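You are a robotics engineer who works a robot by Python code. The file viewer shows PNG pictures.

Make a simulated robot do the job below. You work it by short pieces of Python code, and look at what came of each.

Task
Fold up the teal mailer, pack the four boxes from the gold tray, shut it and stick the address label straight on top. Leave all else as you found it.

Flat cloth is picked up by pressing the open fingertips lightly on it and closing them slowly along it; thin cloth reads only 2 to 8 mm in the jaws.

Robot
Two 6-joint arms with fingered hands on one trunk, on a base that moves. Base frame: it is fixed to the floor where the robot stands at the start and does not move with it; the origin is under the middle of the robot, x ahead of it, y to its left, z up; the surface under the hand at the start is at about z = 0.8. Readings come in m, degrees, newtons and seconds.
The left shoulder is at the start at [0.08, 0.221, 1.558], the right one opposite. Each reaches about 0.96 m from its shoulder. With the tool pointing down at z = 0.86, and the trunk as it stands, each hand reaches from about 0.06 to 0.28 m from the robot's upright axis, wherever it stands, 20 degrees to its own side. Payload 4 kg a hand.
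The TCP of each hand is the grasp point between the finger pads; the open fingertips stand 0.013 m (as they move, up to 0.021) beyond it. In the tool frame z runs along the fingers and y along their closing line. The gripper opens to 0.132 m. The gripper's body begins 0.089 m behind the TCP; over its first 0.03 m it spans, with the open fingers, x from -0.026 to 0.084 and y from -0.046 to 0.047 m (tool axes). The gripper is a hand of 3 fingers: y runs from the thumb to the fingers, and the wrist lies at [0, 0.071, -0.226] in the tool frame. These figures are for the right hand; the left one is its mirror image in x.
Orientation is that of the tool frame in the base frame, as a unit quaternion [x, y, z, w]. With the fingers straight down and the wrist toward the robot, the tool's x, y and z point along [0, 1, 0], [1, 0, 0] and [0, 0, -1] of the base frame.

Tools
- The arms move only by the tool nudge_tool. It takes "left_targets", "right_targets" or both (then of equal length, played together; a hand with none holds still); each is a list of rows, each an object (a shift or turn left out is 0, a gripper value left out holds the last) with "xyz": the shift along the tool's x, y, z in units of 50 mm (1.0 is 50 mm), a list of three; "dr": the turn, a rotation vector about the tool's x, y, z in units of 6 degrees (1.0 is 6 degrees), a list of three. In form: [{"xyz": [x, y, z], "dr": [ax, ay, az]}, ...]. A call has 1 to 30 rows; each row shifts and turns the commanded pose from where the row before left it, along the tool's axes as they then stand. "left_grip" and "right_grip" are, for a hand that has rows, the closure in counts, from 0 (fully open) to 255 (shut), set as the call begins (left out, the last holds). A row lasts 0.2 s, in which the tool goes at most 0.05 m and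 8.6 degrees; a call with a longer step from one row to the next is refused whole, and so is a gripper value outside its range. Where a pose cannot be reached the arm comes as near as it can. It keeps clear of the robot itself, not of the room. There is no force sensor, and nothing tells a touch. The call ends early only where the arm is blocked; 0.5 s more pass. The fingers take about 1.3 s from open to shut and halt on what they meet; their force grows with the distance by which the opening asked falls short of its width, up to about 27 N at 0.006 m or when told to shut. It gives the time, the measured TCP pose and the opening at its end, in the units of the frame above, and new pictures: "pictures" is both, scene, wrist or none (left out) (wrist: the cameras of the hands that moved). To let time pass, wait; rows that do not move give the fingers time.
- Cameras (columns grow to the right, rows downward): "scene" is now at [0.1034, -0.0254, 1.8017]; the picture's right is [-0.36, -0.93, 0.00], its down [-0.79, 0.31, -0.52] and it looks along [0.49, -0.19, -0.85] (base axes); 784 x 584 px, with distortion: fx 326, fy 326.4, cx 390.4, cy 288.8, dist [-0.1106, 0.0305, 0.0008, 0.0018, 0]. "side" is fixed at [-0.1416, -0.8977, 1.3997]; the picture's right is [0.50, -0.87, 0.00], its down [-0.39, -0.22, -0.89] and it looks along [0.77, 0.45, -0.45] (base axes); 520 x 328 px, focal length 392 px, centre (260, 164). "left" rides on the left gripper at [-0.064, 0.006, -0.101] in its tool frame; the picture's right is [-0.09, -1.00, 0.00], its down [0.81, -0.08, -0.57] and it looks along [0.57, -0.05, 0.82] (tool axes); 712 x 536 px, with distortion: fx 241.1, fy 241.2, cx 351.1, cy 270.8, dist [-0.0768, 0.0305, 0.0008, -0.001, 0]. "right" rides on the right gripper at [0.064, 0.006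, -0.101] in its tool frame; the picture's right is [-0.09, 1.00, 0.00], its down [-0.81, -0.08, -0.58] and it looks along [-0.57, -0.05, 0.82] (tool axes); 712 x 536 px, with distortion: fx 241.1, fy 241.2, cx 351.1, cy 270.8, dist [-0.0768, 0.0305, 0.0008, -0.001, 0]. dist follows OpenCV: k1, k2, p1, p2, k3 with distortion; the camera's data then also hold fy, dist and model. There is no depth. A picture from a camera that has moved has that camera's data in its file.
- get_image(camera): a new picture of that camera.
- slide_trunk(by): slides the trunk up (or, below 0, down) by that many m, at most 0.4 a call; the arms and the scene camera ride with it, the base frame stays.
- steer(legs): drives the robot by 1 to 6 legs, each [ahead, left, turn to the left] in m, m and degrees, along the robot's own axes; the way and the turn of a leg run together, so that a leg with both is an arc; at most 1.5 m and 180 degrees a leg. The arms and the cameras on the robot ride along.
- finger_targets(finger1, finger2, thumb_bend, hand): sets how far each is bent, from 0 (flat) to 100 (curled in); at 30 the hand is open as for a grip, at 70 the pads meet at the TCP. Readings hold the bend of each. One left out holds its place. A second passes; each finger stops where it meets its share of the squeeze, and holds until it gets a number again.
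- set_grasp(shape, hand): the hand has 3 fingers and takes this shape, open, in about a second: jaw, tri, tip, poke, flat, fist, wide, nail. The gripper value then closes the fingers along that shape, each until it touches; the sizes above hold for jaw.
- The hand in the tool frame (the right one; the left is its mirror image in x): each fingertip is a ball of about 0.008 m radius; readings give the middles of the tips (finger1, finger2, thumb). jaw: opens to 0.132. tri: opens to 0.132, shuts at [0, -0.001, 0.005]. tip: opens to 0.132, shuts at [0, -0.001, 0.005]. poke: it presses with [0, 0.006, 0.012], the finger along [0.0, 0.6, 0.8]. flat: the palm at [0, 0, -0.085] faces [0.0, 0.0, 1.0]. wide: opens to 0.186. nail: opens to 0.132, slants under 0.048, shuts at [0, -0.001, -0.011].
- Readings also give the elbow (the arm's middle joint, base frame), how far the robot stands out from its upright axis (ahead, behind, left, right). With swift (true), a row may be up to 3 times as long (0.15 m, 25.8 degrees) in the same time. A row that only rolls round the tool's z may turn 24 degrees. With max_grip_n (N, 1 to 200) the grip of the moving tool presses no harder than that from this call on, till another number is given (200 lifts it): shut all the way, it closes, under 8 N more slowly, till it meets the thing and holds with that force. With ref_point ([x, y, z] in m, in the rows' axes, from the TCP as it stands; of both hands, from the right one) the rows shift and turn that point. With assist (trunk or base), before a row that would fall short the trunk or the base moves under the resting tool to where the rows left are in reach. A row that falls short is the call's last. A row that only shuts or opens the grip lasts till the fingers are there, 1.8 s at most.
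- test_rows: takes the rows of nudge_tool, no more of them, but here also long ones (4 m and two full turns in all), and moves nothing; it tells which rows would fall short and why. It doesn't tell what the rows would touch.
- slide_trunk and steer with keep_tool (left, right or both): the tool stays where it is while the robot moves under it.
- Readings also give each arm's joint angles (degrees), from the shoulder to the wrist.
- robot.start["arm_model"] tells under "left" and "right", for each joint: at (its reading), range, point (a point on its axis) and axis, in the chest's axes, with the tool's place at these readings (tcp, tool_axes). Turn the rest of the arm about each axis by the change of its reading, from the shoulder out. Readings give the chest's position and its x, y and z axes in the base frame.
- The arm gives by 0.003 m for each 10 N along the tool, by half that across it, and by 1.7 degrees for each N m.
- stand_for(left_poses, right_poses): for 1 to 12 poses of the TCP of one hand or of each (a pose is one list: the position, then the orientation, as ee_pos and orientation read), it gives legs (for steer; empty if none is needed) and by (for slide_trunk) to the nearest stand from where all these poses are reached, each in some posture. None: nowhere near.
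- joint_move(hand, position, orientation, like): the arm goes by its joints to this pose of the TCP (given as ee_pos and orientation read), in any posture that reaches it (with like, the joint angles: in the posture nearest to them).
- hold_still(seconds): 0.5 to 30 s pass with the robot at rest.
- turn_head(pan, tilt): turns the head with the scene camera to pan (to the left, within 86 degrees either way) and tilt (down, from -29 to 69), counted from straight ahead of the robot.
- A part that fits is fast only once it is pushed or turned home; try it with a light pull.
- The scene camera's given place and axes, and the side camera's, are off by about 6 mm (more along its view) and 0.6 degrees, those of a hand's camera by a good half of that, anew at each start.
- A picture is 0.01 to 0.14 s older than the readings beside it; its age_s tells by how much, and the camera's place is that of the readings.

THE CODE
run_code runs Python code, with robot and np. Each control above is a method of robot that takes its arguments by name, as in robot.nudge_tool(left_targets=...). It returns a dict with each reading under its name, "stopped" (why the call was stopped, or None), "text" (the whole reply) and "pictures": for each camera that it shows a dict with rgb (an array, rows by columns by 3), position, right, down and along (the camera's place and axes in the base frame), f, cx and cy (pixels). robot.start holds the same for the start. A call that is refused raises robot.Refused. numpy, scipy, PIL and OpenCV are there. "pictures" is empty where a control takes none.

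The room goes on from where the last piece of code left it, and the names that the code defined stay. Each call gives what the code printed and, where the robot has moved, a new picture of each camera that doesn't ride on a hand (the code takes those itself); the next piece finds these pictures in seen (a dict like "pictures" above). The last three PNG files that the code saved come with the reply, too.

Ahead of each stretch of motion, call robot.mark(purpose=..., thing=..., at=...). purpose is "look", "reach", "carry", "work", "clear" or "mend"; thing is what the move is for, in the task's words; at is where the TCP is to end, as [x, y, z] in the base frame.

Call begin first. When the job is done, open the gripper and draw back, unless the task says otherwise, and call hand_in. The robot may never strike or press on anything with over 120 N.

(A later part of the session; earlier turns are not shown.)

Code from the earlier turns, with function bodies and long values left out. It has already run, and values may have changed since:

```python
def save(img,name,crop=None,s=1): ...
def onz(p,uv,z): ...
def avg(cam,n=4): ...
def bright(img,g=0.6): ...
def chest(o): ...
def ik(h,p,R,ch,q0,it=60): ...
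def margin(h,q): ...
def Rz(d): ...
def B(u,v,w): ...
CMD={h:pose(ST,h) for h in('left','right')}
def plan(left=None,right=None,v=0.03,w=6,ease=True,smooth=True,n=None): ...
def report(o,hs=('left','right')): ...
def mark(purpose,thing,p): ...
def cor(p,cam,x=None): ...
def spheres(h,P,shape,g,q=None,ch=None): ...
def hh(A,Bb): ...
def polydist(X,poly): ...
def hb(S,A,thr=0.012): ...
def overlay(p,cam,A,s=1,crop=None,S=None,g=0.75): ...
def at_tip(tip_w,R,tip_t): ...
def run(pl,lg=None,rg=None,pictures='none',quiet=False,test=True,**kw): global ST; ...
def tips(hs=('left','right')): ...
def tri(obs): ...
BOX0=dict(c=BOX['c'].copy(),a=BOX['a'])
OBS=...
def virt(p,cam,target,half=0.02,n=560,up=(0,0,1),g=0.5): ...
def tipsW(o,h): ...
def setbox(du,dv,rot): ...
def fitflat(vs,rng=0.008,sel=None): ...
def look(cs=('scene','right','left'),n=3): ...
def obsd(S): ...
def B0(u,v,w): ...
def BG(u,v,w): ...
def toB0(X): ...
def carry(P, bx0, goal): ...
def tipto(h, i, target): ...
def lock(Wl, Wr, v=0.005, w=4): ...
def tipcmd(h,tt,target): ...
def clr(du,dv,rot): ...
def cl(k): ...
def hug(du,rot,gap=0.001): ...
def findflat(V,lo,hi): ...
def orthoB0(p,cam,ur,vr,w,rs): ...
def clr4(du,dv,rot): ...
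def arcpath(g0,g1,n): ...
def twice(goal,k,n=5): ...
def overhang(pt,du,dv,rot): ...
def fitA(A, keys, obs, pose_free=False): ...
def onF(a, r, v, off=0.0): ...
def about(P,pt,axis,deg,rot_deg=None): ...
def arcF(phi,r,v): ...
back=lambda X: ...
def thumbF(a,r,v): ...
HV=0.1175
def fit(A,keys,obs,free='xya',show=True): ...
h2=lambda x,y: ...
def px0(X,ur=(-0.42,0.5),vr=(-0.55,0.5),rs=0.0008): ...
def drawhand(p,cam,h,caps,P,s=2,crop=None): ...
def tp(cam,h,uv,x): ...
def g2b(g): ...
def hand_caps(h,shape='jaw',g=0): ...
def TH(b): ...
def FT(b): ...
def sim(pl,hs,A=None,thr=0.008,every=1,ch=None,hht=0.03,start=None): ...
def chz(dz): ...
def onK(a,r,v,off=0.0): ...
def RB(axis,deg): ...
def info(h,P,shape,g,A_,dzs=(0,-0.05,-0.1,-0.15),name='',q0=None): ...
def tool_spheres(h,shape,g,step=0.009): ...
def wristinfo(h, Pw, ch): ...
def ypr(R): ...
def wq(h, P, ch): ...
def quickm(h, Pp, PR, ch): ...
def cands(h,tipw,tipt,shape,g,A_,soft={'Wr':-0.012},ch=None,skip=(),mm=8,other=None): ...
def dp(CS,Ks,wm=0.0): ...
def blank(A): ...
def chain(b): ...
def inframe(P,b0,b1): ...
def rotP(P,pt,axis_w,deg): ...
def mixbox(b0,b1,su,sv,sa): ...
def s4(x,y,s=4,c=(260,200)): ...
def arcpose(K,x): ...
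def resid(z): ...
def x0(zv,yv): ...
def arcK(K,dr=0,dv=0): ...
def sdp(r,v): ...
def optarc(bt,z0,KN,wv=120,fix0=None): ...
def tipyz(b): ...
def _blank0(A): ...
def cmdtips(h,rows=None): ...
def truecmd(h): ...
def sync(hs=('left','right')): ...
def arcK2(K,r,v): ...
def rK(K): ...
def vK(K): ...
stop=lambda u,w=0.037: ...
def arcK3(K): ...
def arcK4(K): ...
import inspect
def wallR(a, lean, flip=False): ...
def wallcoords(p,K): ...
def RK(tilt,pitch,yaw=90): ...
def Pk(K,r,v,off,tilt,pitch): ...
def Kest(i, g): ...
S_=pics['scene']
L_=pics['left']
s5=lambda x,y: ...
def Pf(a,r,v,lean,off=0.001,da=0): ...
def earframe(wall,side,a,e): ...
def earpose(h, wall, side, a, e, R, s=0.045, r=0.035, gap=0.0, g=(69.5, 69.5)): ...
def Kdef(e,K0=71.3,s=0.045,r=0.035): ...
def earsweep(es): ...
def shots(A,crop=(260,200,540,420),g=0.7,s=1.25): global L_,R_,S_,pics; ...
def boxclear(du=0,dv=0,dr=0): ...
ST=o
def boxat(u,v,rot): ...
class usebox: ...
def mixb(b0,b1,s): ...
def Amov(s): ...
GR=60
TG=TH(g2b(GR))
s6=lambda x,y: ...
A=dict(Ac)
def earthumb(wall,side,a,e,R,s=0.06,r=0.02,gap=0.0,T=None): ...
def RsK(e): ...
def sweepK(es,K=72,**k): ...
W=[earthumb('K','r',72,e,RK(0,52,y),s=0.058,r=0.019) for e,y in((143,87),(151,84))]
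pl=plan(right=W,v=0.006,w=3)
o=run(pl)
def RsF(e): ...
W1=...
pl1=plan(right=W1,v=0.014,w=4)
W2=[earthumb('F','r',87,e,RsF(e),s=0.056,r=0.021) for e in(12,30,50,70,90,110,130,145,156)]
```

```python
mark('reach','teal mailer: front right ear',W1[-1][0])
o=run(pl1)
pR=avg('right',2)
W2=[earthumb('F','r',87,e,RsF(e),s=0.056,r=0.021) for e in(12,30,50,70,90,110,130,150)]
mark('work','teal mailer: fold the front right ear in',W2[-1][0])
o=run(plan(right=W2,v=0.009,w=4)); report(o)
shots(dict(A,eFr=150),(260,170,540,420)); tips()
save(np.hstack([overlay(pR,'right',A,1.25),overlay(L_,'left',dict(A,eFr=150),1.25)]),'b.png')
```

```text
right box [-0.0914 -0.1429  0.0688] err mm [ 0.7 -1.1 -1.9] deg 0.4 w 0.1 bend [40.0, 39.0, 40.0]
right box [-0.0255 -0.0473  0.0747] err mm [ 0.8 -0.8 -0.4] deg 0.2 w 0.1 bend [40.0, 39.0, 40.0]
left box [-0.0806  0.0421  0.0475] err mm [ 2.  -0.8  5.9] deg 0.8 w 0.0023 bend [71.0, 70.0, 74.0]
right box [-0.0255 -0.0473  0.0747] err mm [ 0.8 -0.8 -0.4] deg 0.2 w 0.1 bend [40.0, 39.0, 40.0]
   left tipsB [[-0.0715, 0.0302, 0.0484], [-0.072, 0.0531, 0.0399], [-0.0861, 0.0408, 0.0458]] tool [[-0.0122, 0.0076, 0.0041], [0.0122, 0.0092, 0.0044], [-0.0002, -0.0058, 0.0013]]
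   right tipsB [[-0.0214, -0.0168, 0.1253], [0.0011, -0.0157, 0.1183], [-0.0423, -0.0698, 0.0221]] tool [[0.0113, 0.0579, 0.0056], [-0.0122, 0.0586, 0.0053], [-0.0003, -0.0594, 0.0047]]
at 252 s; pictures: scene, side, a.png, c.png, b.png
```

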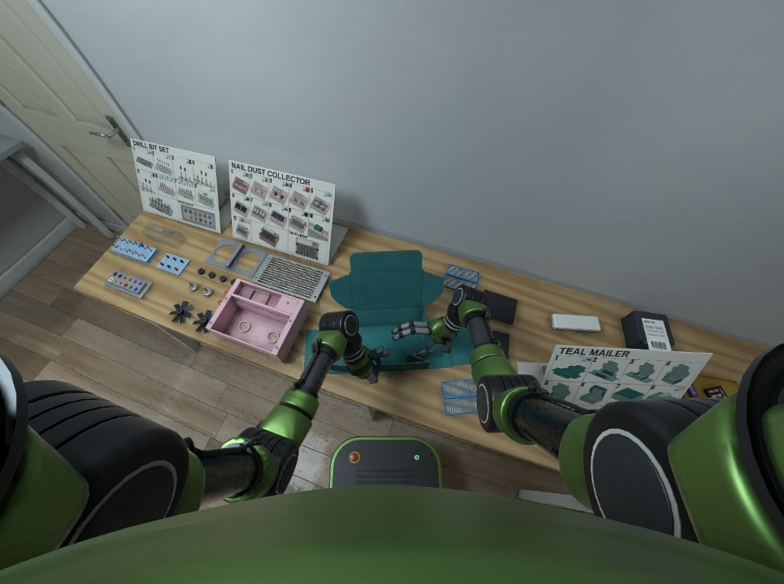

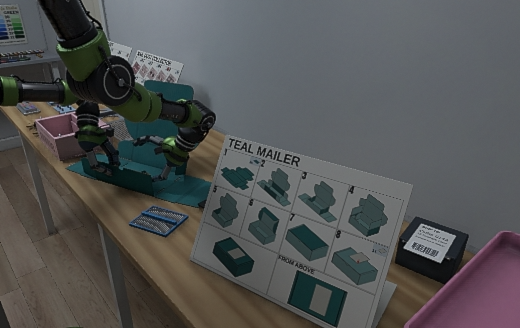

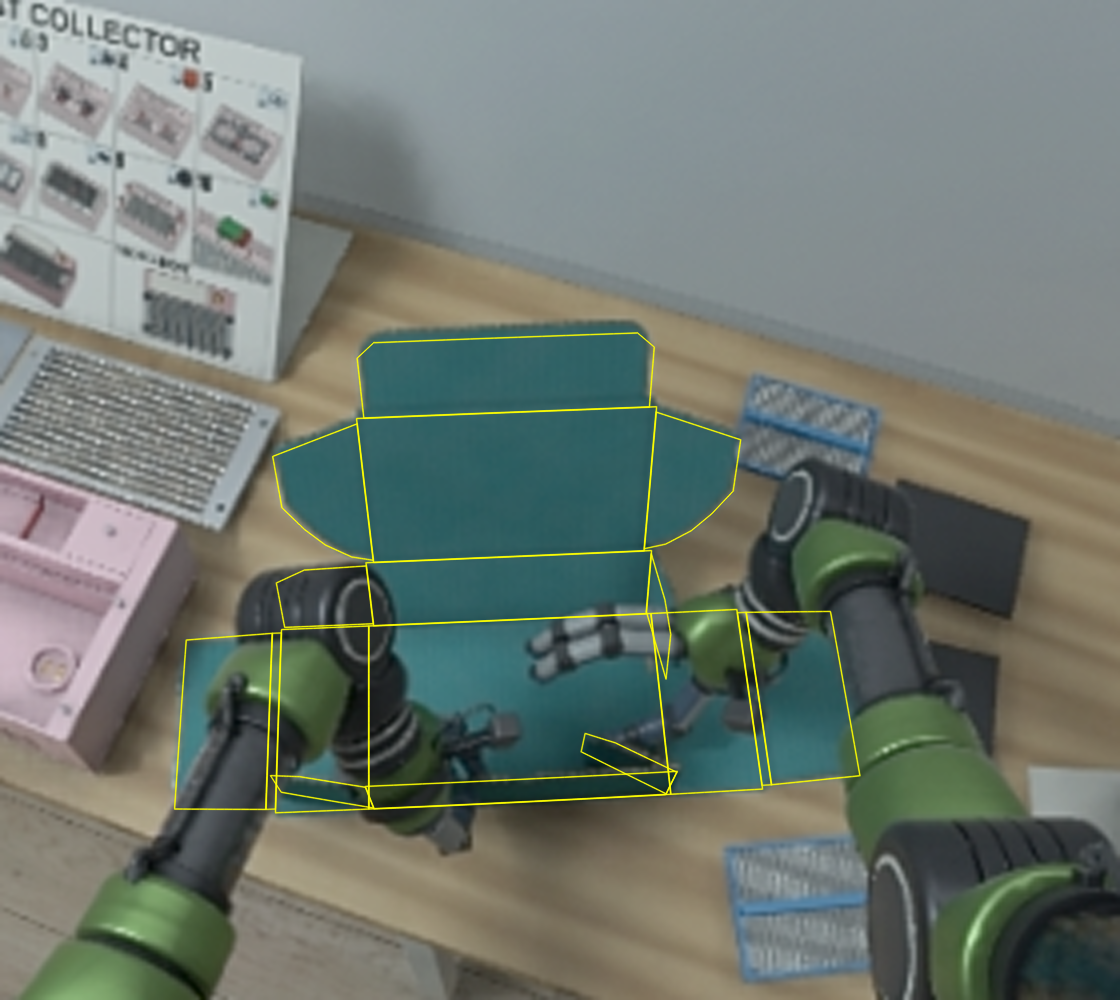

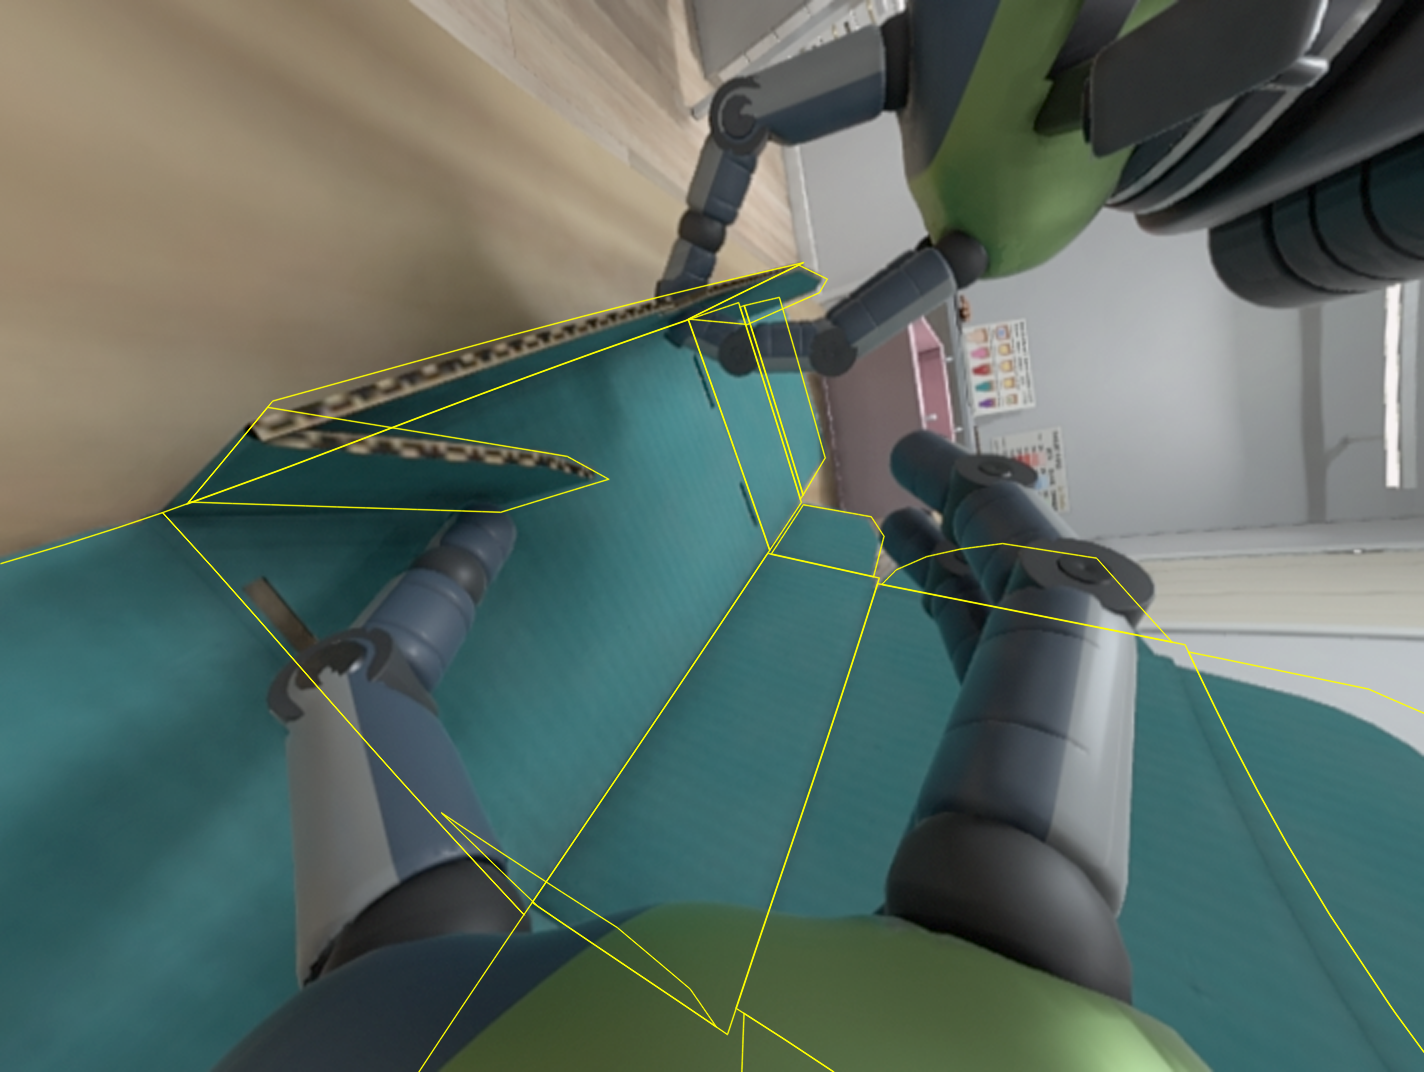

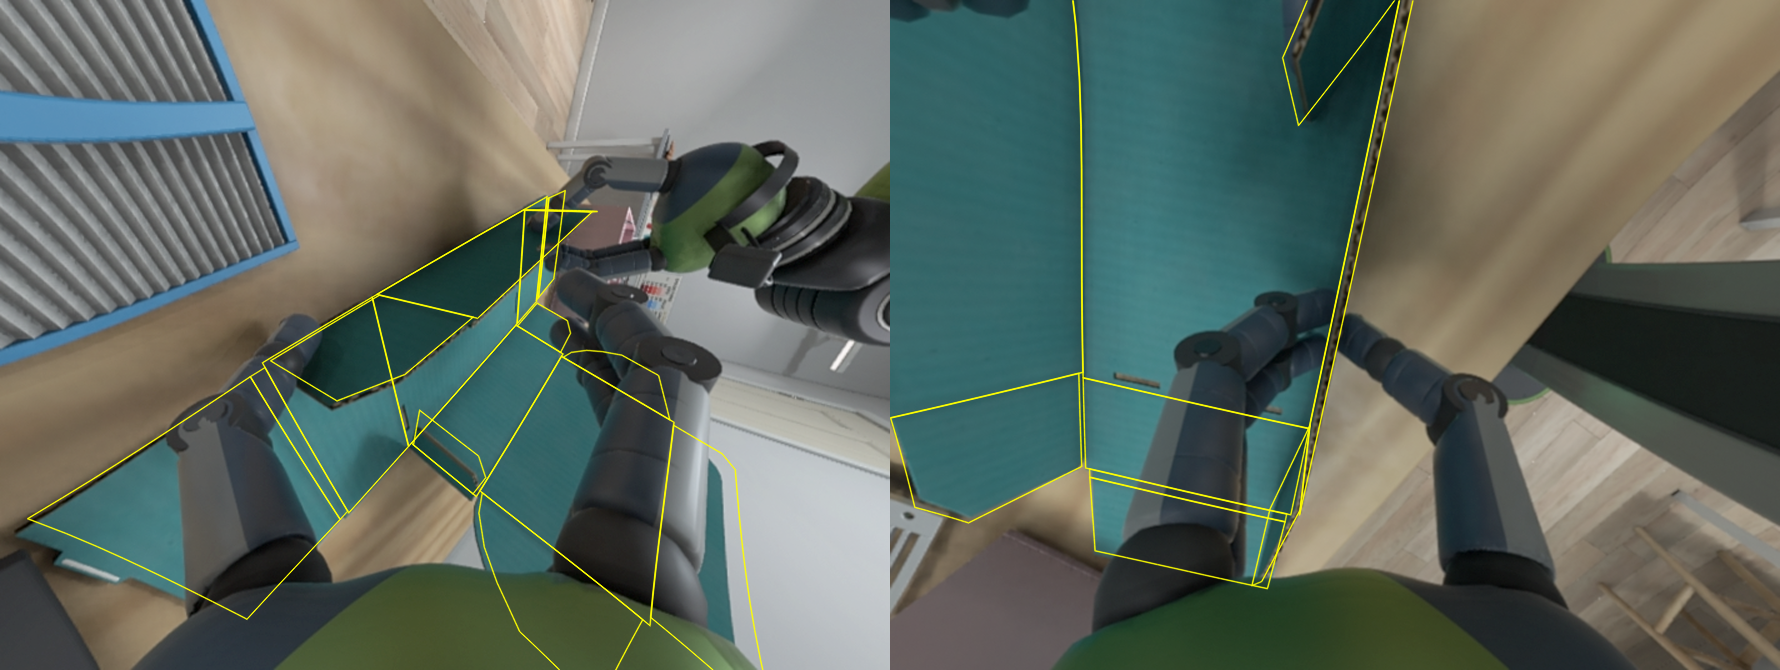

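```python
save(np.hstack([overlay(pR,'right',None,7,(300,300,420,420),g=0.55),overlay(pR,'right',dict(A,eKr=79,K=70),7,(300,300,420,420),g=0.55)]),'a.png')
save(np.hstack([overlay(S_,'scene',None,14,(400,295,450,355)),overlay(S_,'scene',dict(A,eKr=79,K=70,eFr=151),14,(400,295,450,355))]),'b.png')
```

```text
at 252 s; pictures: a.png, b.png
```

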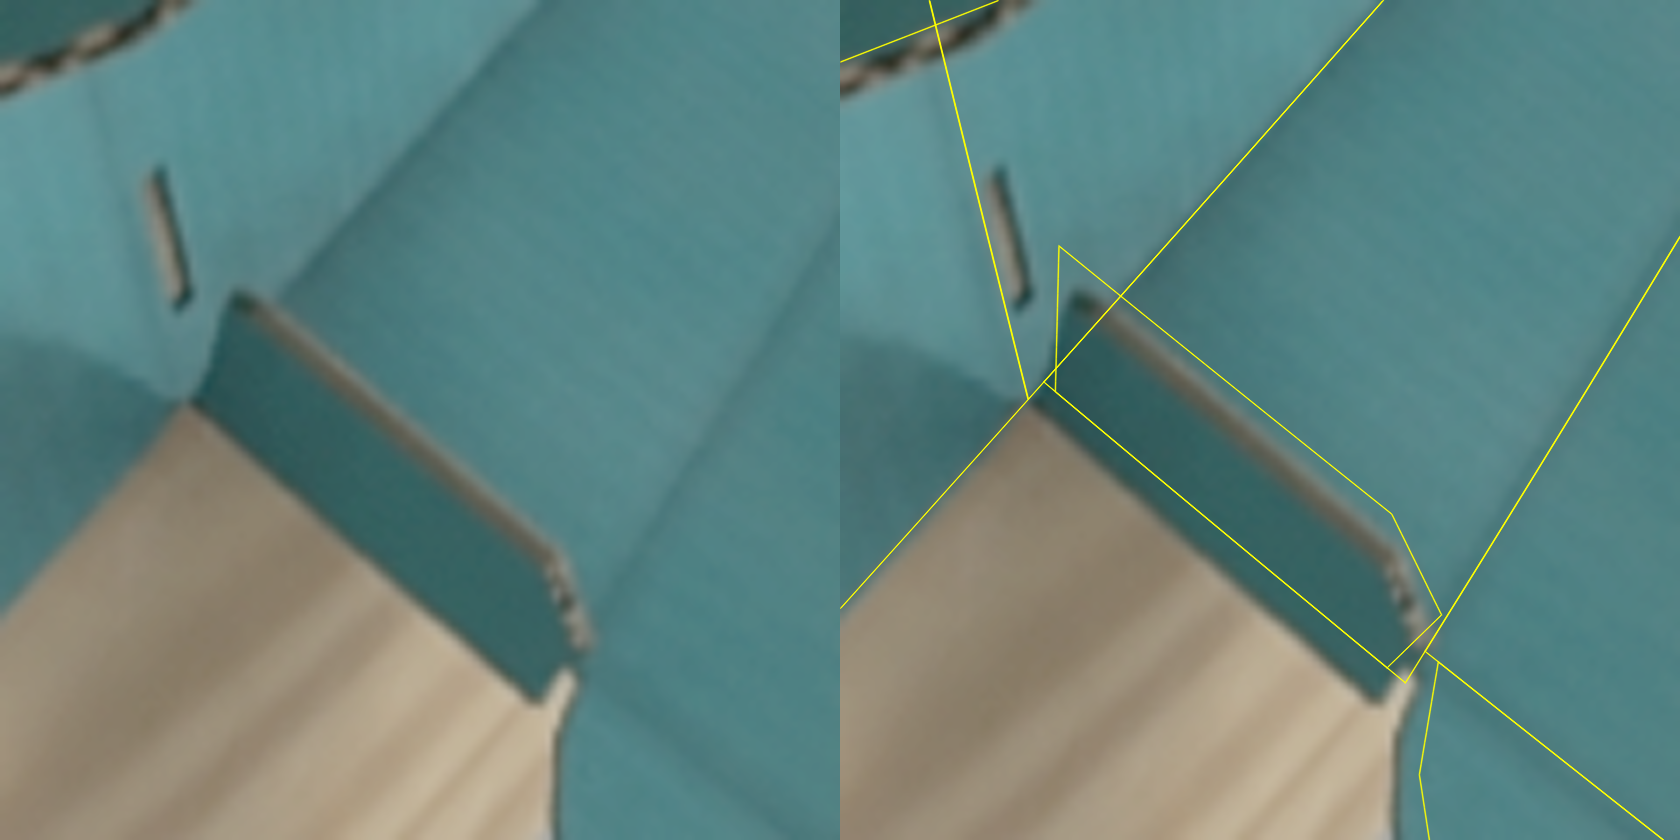

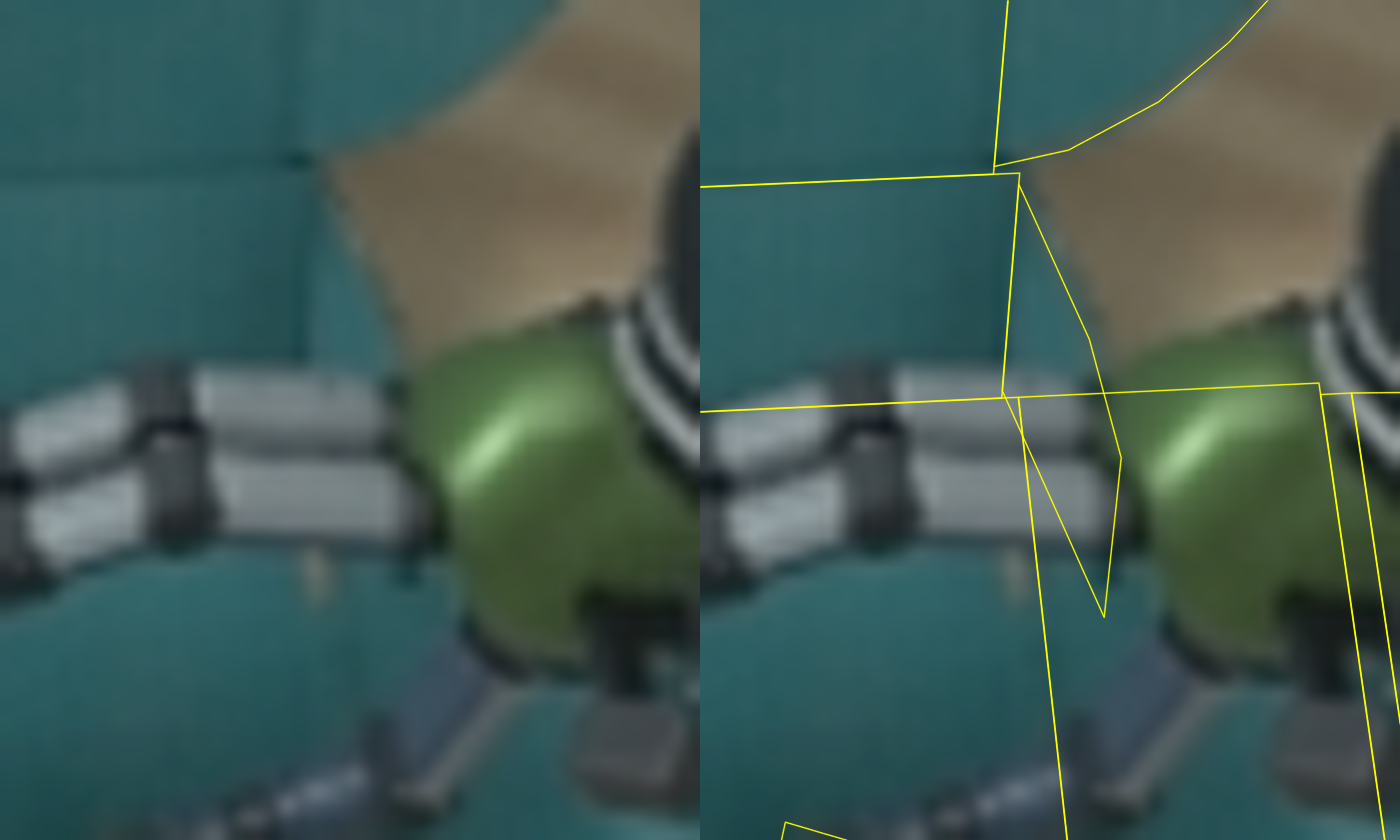

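```python
A.update(K=70,eKr=79,L=1.5)
W=[earthumb('F','r',87,e,RK(-20,64,y),s=0.054,r=0.021) for e,y in((157,94),(163,96))]
pl=plan(right=W,v=0.005,w=3)
sim(pl,{'left':('jaw',255,255),'right':('jaw',GR,GR)},lambda s:dict(A,eFr=151+12*s),thr=0.006,every=1)
o=run(pl); report(o)
p=avg('left',2); p2=avg('right',2); save(np.hstack([overlay(p,'left',dict(A,eFr=163),1.25),overlay(p2,'right',dict(A,eFr=163),1.25)]),'b.png')
```

```text
right rows 3 min margin 26 max err 0.0002 max joint step 2 end q [  -0.   15.    0.   50.   23.  -89. -100.]
0  R{eFr: (0, th2)}
1  R{eFr: (0, th2)}
2  R{eFr: (0, th2)}
right box [-0.0377 -0.043   0.0741] err mm [ 0.4 -0.8 -0.8] deg 0.2 w 0.1001 bend [40.0, 39.0, 40.0]
left box [-0.0806  0.0421  0.0475] err mm [ 2.  -0.8  5.9] deg 0.8 w 0.0023 bend [71.0, 70.0, 74.0]
right box [-0.0377 -0.043   0.0741] err mm [ 0.4 -0.8 -0.8] deg 0.2 w 0.1001 bend [40.0, 39.0, 40.0]
at 253 s; pictures: scene, side, b.png
```

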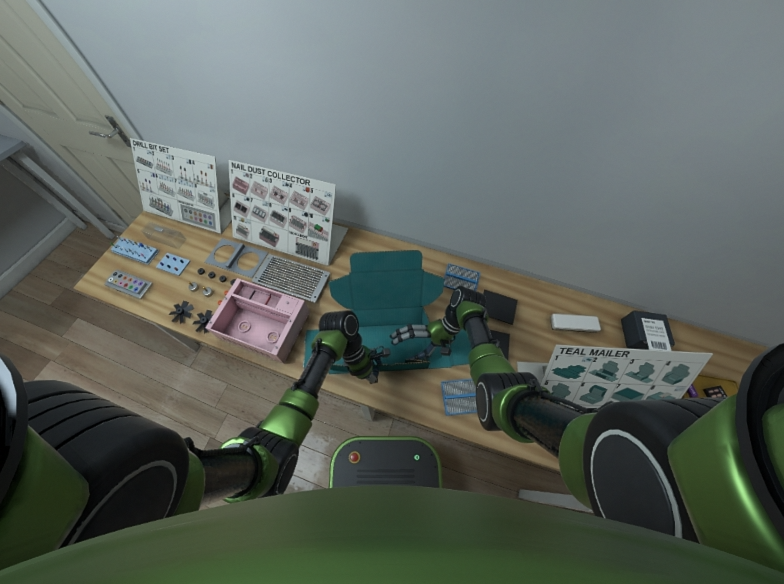

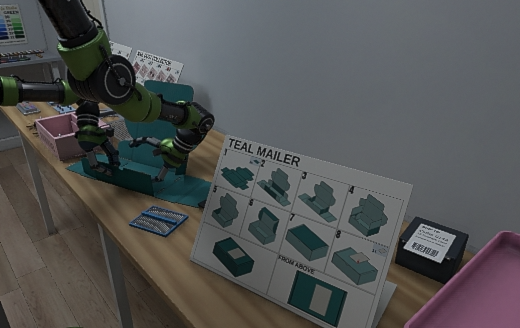

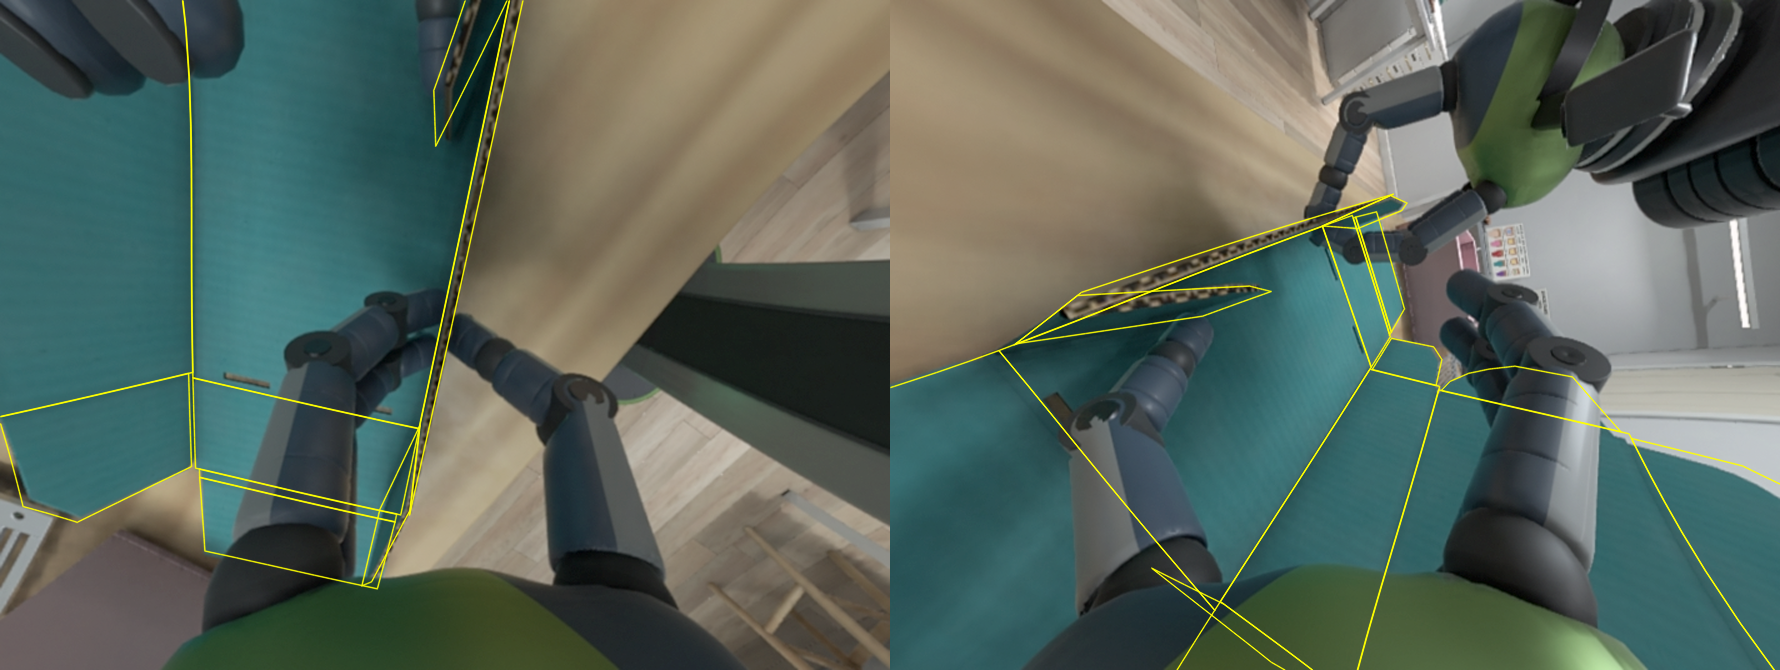

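```python
A.update(eFr=86,eKr=79)
HS,HP,HI=0.0725,0.0075,0.0715
def sidept(S,phi,where,d,off=0.009):
    # point (y inward from the side crease, w) off the outer face of the side wall (where='S', d from its crease) or inner panel (d from the spine)
    a=np.radians(S-90); dirs=lambda t:np.array([np.sin(t),np.cos(t)]); nrm=lambda t:np.array([-np.cos(t),np.sin(t)])
    o=np.array([0,-0.001])
    if where=='S': return o+d*dirs(a)+off*nrm(a)
    p=np.radians(phi); return o+HS*dirs(a)+HP*dirs(a+p/2)+d*dirs(a+p)+off*nrm(a+p)
def sideB(side,yw,u=0.0): s=-1 if side=='r' else 1; return B(u,s*(HV-yw[0]),yw[1])
def Rside(side,pitch,tilt=0): return RK(tilt,pitch,90 if side=='r' else -90)
def As(side,S,phi,**k): return dict(A,**{'S'+side:S,'P'+side:phi/2,'I'+side:phi/2},**k)
BF,BT=47,64; TS=TH(BT); FS=FT(BF); SEP=np.linalg.norm(TS-FS); print(TS,FS,SEP)
def rollpose(side,S,phi,ht,u=0.0,pre=0.0):
    t=sidept(S,0,'S',ht,0.009-pre); ds=np.linspace(0.005,0.07,300); F=np.array([sidept(S,phi,'I',d) for d in ds]); k=np.argmin(abs(np.linalg.norm(F-t,axis=1)-SEP))
    pitch=np.degrees(np.arctan2(F[k][1]-t[1],F[k][0]-t[0])); return at_tip(sideB(side,t,u),Rside(side,pitch),TS),ds[k],pitch
def show(h,P,g,A_,name,other):
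    q,e=ik(h,*P,chest(ST),np.array(ST[h+'_joint angles']),300); S=spheres(h,P,'jaw',g,q); b=hb(S,A_,0.008); print(name,'m',int(margin(h,q)),round(float(e),4),str(b).replace("'",""),obsd(S),hh(S,other))
SL=spheres('left',CMD['left'],'jaw',255,ST['left_joint angles'])
for v,w in((-0.295,0.06),(-0.295,0.018),(-0.235,0.017)): show('right',at_tip(B(0.005,v,w),Rside('r',55),TS),(BF,BT),dict(A,roll=-7),('in',v,w),SL)
for S,phi,d,p in((12,2,0.04,55),(30,10,0.04,57),(50,20,0.04,62),(70,32,0.04,68),(84,48,0.04,74),(89,68,0.04,78)):
    show('right',at_tip(sideB('r',sidept(S,phi,'I',d)),Rside('r',p),TS),(BF,BT),As('r',S,phi),('A',S,phi),SL)
for phi,ht in((24,0.058),(45,0.058),(70,0.057),(90,0.051),(110,0.04),(120,0.032),(130,0.026)):
    P,d,p=rollpose('r',89,phi,ht); show('right',P,(BF,BT),As('r',89,phi),('C',phi,round(float(d),3),round(p)),SL)
show('right',at_tip(sideB('r',(-0.009,0.026)),Rside('r',5),TS),(71,BT),As('r',90,180),'end',SL)
```

```text
[ 0.     -0.0189  0.004 ] [0.      0.04595 0.005  ] 0.06485770964195389
('in', -0.295, 0.06) m 35 0.0 {} {'cardR': (5, 'fore')} (0.2629, 'f12', 'cam')
('in', -0.295, 0.018) m 34 0.0001 {table: (7, th1)} {'pad1': (1, 'th1'), 'cardR': (-13, 'fore')} (0.2736, 'f12', 'cam')
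('in', -0.235, 0.017) m 44 0.0001 {table: (6, th1)} {'pad1': (6, 'th0'), 'cardR': (19, 'fore')} (0.2204, 'f12', 'cam')
('A', 12, 2) m 43 0.0001 {Ir: (2, th2), table: (6, th1)} {'pad1': (6, 'th0'), 'cardR': (17, 'fore')} (0.2206, 'f12', 'cam')
('A', 30, 10) m 34 0.0001 {Ir: (2, th2)} {} (0.1959, 'f12', 'cam')
('A', 50, 20) m 27 0.0001 {Ir: (1, th2)} {} (0.1634, 'f12', 'cam')
('A', 70, 32) m 26 0.0001 {Ir: (1, th2)} {} (0.1263, 'f12', 'cam')
('A', 84, 48) m 28 0.0 {Ir: (0, th2)} {} (0.0971, 'f12', 'cam')
('A', 89, 68) m 32 0.0 {Sr: (6, th1), Pr: (0, th1), Ir: (-3, th1)} {} (0.0833, 'f12', 'cam')
('C', 24, 0.04, 74) m 38 0.0001 {eFr: (3, th2), Sr: (1, th2), Ir: (0, f12)} {} (0.1257, 'f12', 'cam')
('C', 45, 0.039, 60) m 36 0.0 {eFr: (3, th2), Sr: (1, th2), Ir: (-1, f12)} {} (0.1161, 'f12', 'cam')
('C', 70, 0.04, 43) m 34 0.0001 {eFr: (3, th2), Sr: (1, th2), Ir: (-1, f12)} {} (0.1066, 'f11', 'cam')
('C', 90, 0.04, 35) m 34 0.0 {eFr: (3, th2), Sr: (1, th2), Ir: (-1, f12)} {} (0.1034, 'f11', 'cam')
('C', 110, 0.041, 30) m 34 0.0 {eFr: (2, th2), eKr: (5, th2), Sr: (1, th2), Ir: (-1, f12)} {} (0.1019, 'f12', 'f11')
('C', 120, 0.043, 29) m 35 0.0 {eFr: (2, th2), eKr: (3, th2), Sr: (1, th2), Ir: (0, f12)} {} (0.1011, 'f12', 'f11')
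('C', 130, 0.05, 23) m 34 0.0 {eFr: (2, th2), eKr: (2, th2), Sr: (1, th2), Ir: (0, f22)} {} (0.098, 'f11', 'f11')
end m 27 0.0 {eFr: (1, th2), eKr: (2, th2), Sr: (1, th2), Ir: (1, f12)} {} (0.071, 'wrist', 'cam')
at 253 s; pictures: none, as the robot has not moved
```

```python
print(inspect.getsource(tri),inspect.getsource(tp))
pics=look(('scene','side'))
save(bright(pics['scene']['rgb'],0.7),'a.png',(430,290,784,470),5); save(bright(pics['side']['rgb'],0.7),'b.png',(140,100,520,328),4)
```

```text
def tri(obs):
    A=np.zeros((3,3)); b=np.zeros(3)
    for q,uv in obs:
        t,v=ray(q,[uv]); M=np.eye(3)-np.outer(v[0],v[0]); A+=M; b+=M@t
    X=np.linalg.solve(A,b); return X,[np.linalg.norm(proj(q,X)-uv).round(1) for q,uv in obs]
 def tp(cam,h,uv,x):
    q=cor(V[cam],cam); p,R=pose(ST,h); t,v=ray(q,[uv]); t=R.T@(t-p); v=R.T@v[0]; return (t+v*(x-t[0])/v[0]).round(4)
at 253 s; pictures: a.png, b.png
```

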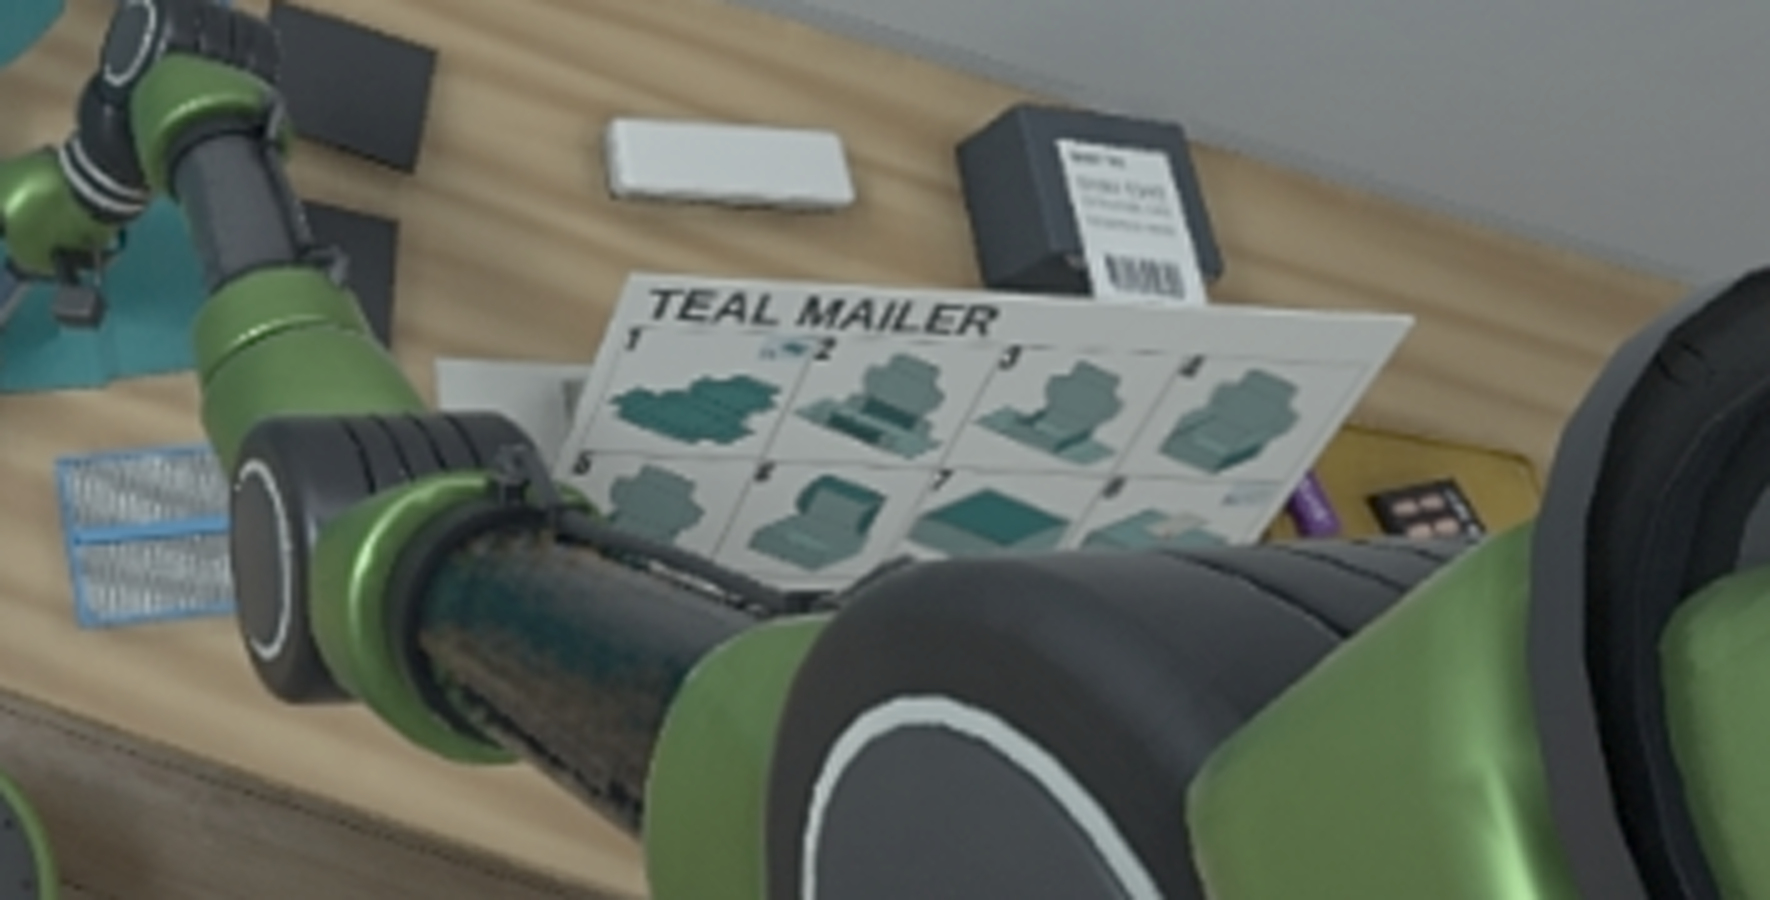

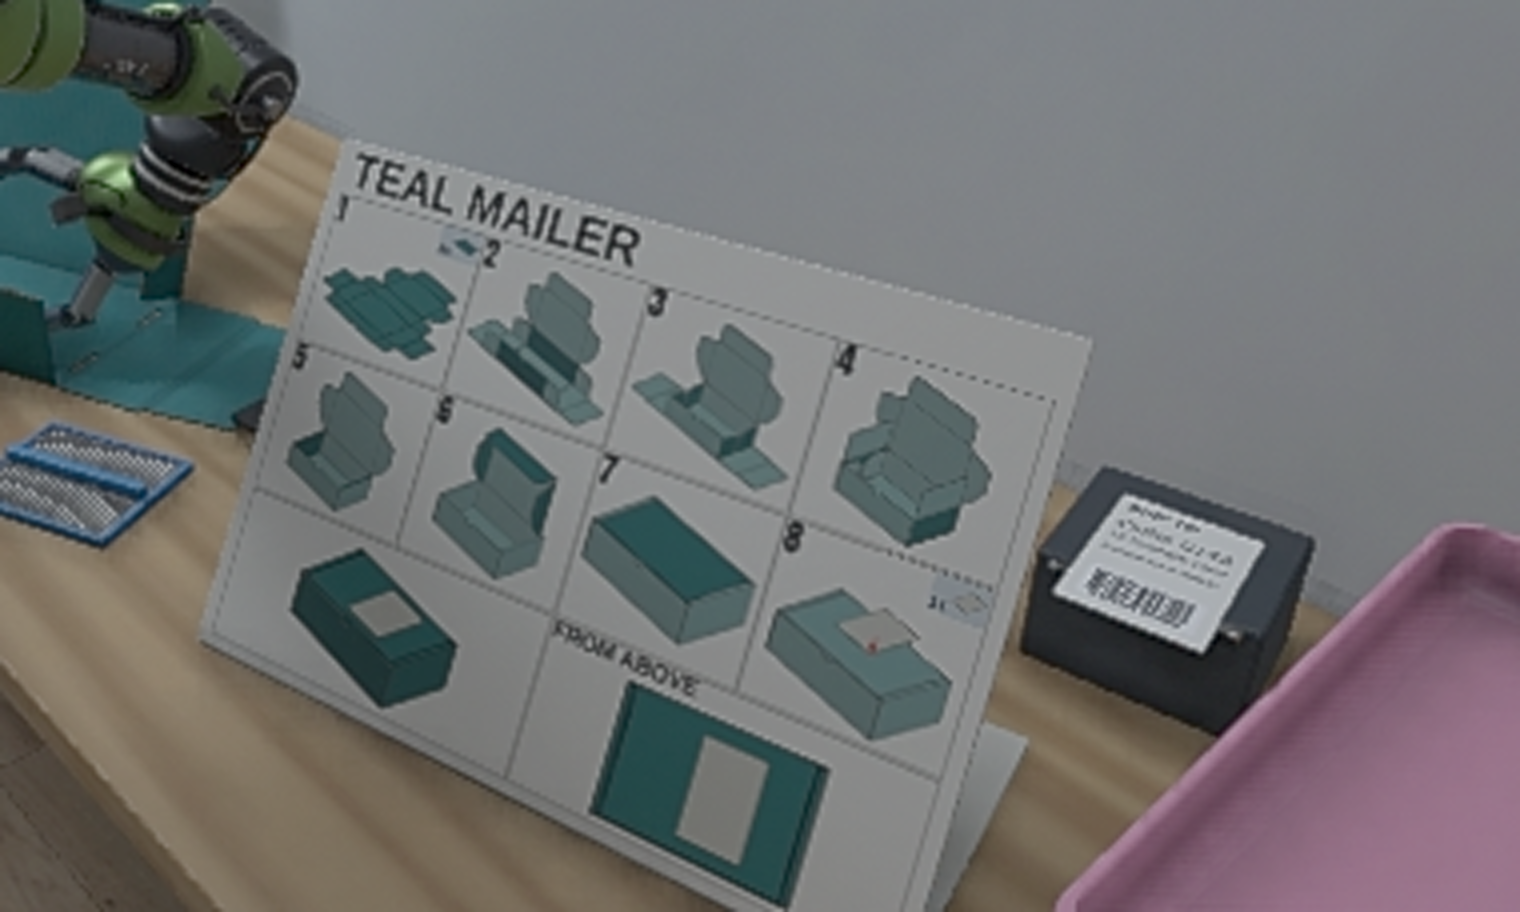

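```python
qs=cor(pics['scene'],'scene'); qd=cor(pics['side'],'side'); a_=lambda x,y:s4(x,y,5,(430,290)); b_=lambda x,y:s4(x,y,4,(140,100))
PTS={}
for nm,ua,ub in(('TL',(632,274),(341,141)),('TR',(1413,316),(1091,341)),('labRL',(1058,140),(1122,494)),('labRR',(1166,152),(1265,543)),('dispRL',(1020,103),(1104,466)),('dispRR',(1181,124),(1314,537))):
    X,e=tri([(qs,a_(*ua)),(qd,b_(*ub))]); PTS[nm]=X; print(nm,X.round(4),toB0(X).round(3),e)
print('BL',toB0(onz(qd,[b_(202,640)],0.802)[0]).round(3))
```

```text
TL [ 0.5417 -0.4152  1.0663] [-0.186 -0.404  0.263] [np.float64(0.9), np.float64(0.9)]
TR [ 0.5129 -0.8327  1.0674] [-0.241 -0.819  0.264] [np.float64(0.8), np.float64(1.1)]
labRL [ 0.7001 -0.8459  0.8787] [-0.055 -0.844  0.075] [np.float64(0.5), np.float64(0.7)]
labRR [ 0.6912 -0.923   0.8782] [-0.069 -0.92   0.074] [np.float64(0.5), np.float64(0.7)]
dispRL [ 0.7287 -0.8309  0.8763] [-0.026 -0.831  0.073] [np.float64(0.5), np.float64(0.6)]
dispRR [ 0.7131 -0.9459  0.8765] [-0.049 -0.945  0.073] [np.float64(0.3), np.float64(0.5)]
BL [-0.328 -0.383 -0.002]
at 253 s; pictures: none, as the robot has not moved
```

```python
CARD=np.array([[-0.328,-0.383,0],[-0.186,-0.404,0.264],[-0.241,-0.819,0.264],[-0.383,-0.798,0]])
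OBS['cardR']=(OBS['cardR'][0],0.01)
_obsd=obsd
def obsd(S,thr=0.03):
    out=_obsd(S); X=(S[0]-BOX0['c'])@Rz(BOX0['a'])
    for nm,poly in(('CARD',CARD),('CARDb',np.array([CARD[1],[-0.15,-0.42,0],[-0.2,-0.82,0],CARD[2]]))):
        d=polydist(X,poly)-S[1]
        if d.min()<thr: out[nm]=(round(float(d.min())*1000),S[2][d.argmin()])
    if 'CARD' in out and 'CARDb' in out and out['CARDb'][0]>=out['CARD'][0]: out.pop('CARDb')
    return out
for p,t,y in((55,0,90),(48,0,90),(42,0,90),(48,0,105),(48,0,75),(48,-12,90),(48,0,60)):
    for v in(-0.292,-0.24):
        P=at_tip(B(0.005,v,0.018),RK(t,p,y),TS); q,e=ik('right',*P,chest(ST),np.array(ST['right_joint angles']),300); S=spheres('right',P,'jaw',(BF,BT),q); print(p,t,y,v,int(margin('right',q)),obsd(S,0.1),hb(S,dict(A,roll=-7),0.02))
```

```text
55 0 90 -0.292 34 {'pad1': (1, 'th1'), 'CARD': (4, 'fore')} {'Ir': (17, 'f12'), 'table': (7, 'th1')}
55 0 90 -0.24 43 {'pad1': (7, 'th1'), 'CARD': (27, 'fore')} {'Ir': (18, 'th2'), 'table': (7, 'th1')}
48 0 90 -0.292 44 {'pad1': (4, 'th2'), 'CARD': (15, 'fore')} {'Ir': (13, 'f12'), 'table': (10, 'th2')}
48 0 90 -0.24 43 {'pad1': (13, 'th1'), 'CARD': (47, 'fore')} {'Pr': (19, 'f12'), 'Ir': (15, 'th1'), 'table': (10, 'th2')}
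42 0 90 -0.292 43 {'pad1': (4, 'th2'), 'CARD': (31, 'fore')} {'Ir': (8, 'f22'), 'table': (10, 'th2')}
42 0 90 -0.24 42 {'pad1': (17, 'th1'), 'CARD': (65, 'fore')} {'Sr': (15, 'f12'), 'Pr': (15, 'f12'), 'Ir': (11, 'th1'), 'table': (10, 'th2')}
48 0 105 -0.292 37 {'pad1': (4, 'th2'), 'CARD': (35, 'fore')} {'Ir': (12, 'f12'), 'table': (10, 'th2')}
48 0 105 -0.24 43 {'pad1': (14, 'th0'), 'CARD': (61, 'fore')} {'Pr': (19, 'f22'), 'Ir': (15, 'th1'), 'table': (10, 'th2')}
48 0 75 -0.292 43 {'pad1': (4, 'th2'), 'CARD': (3, 'fore')} {'Ir': (12, 'f22'), 'table': (10, 'th2')}
48 0 75 -0.24 43 {'pad1': (12, 'th1'), 'CARD': (41, 'fore')} {'Pr': (19, 'f12'), 'Ir': (15, 'th1'), 'table': (10, 'th2')}
48 -12 90 -0.292 24 {'pad1': (4, 'th2'), 'CARD': (50, 'fore')} {'Ir': (9, 'f22'), 'table': (10, 'th2')}
48 -12 90 -0.24 36 {'pad1': (13, 'th1'), 'CARD': (66, 'fore')} {'Sr': (18, 'f22'), 'Pr': (16, 'f22'), 'Ir': (15, 'th1'), 'table': (10, 'th2')}
48 0 60 -0.292 43 {'pad1': (4, 'th2'), 'CARD': (1, 'fore')} {'Ir': (11, 'f22'), 'table': (10, 'th2')}
48 0 60 -0.24 44 {'pad1': (12, 'th1'), 'CARD': (37, 'wrist'), 'CARDb': (33, 'wrist')} {'Pr': (19, 'f12'), 'Ir': (13, 'th1'), 'table': (10, 'th2')}
at 253 s; pictures: none, as the robot has not moved
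```

```python
RIN=RK(-10,50,97)
W=[earthumb('F','r',87,128,RK(-16,60,92),s=0.05,r=0.021),earthumb('F','r',87,82,RK(-12,56,92),s=0.052,r=0.022),at_tip(B(-0.012,-0.19,0.028),RK(-10,52,95),TG),at_tip(B(0.008,-0.265,0.04),RIN,TG)]
pl=plan(right=W,v=0.016,w=4)
sim(pl,{'left':('jaw',255,255),'right':('jaw',GR,GR)},lambda s:dict(A,eFr=max(86,165-210*s)),thr=0.006,every=1)
mark('reach','teal mailer: right side flap',W[-1][0])
o=run(pl)
o=robot.finger_targets(finger1=BF,finger2=BF,thumb_bend=BT,hand='right'); ST=o; report(o); tips(('right',))
shots(A,(260,170,540,420))
```

```text
right rows 15 min margin 27 max err 0.0002 max joint step 3 end q [  17.   20.    0.   53.    5.  -87. -117.]
0  R{eFr: (0, th2)}
1  R{eFr: (0, th2)}
2  R{eFr: (0, th2)}
3  R{eFr: (2, th2)}
right box [ 0.0127 -0.2293  0.0859] err mm [ 0.5  0.8 -2.3] deg 0.3 w 0.1011 bend [40.0, 39.0, 39.0]
left box [-0.0806  0.042   0.0474] err mm [ 2.  -0.9  5.8] deg 0.6 w 0.0023 bend [71.0, 70.0, 74.0]
right box [ 0.0122 -0.2297  0.0864] err mm [ 0.   0.4 -1.8] deg 0.3 w 0.052 bend [47.0, 47.0, 64.0]
   right tipsB [[0.0023, -0.197, 0.1213], [0.026, -0.1949, 0.1165], [0.0111, -0.2382, 0.0688]] tool [[0.0118, 0.0471, 0.0055], [-0.0124, 0.0462, 0.0053], [-0.001, -0.019, 0.0045]]
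at 258 s; pictures: scene, side, a.png, b.png, c.png
```

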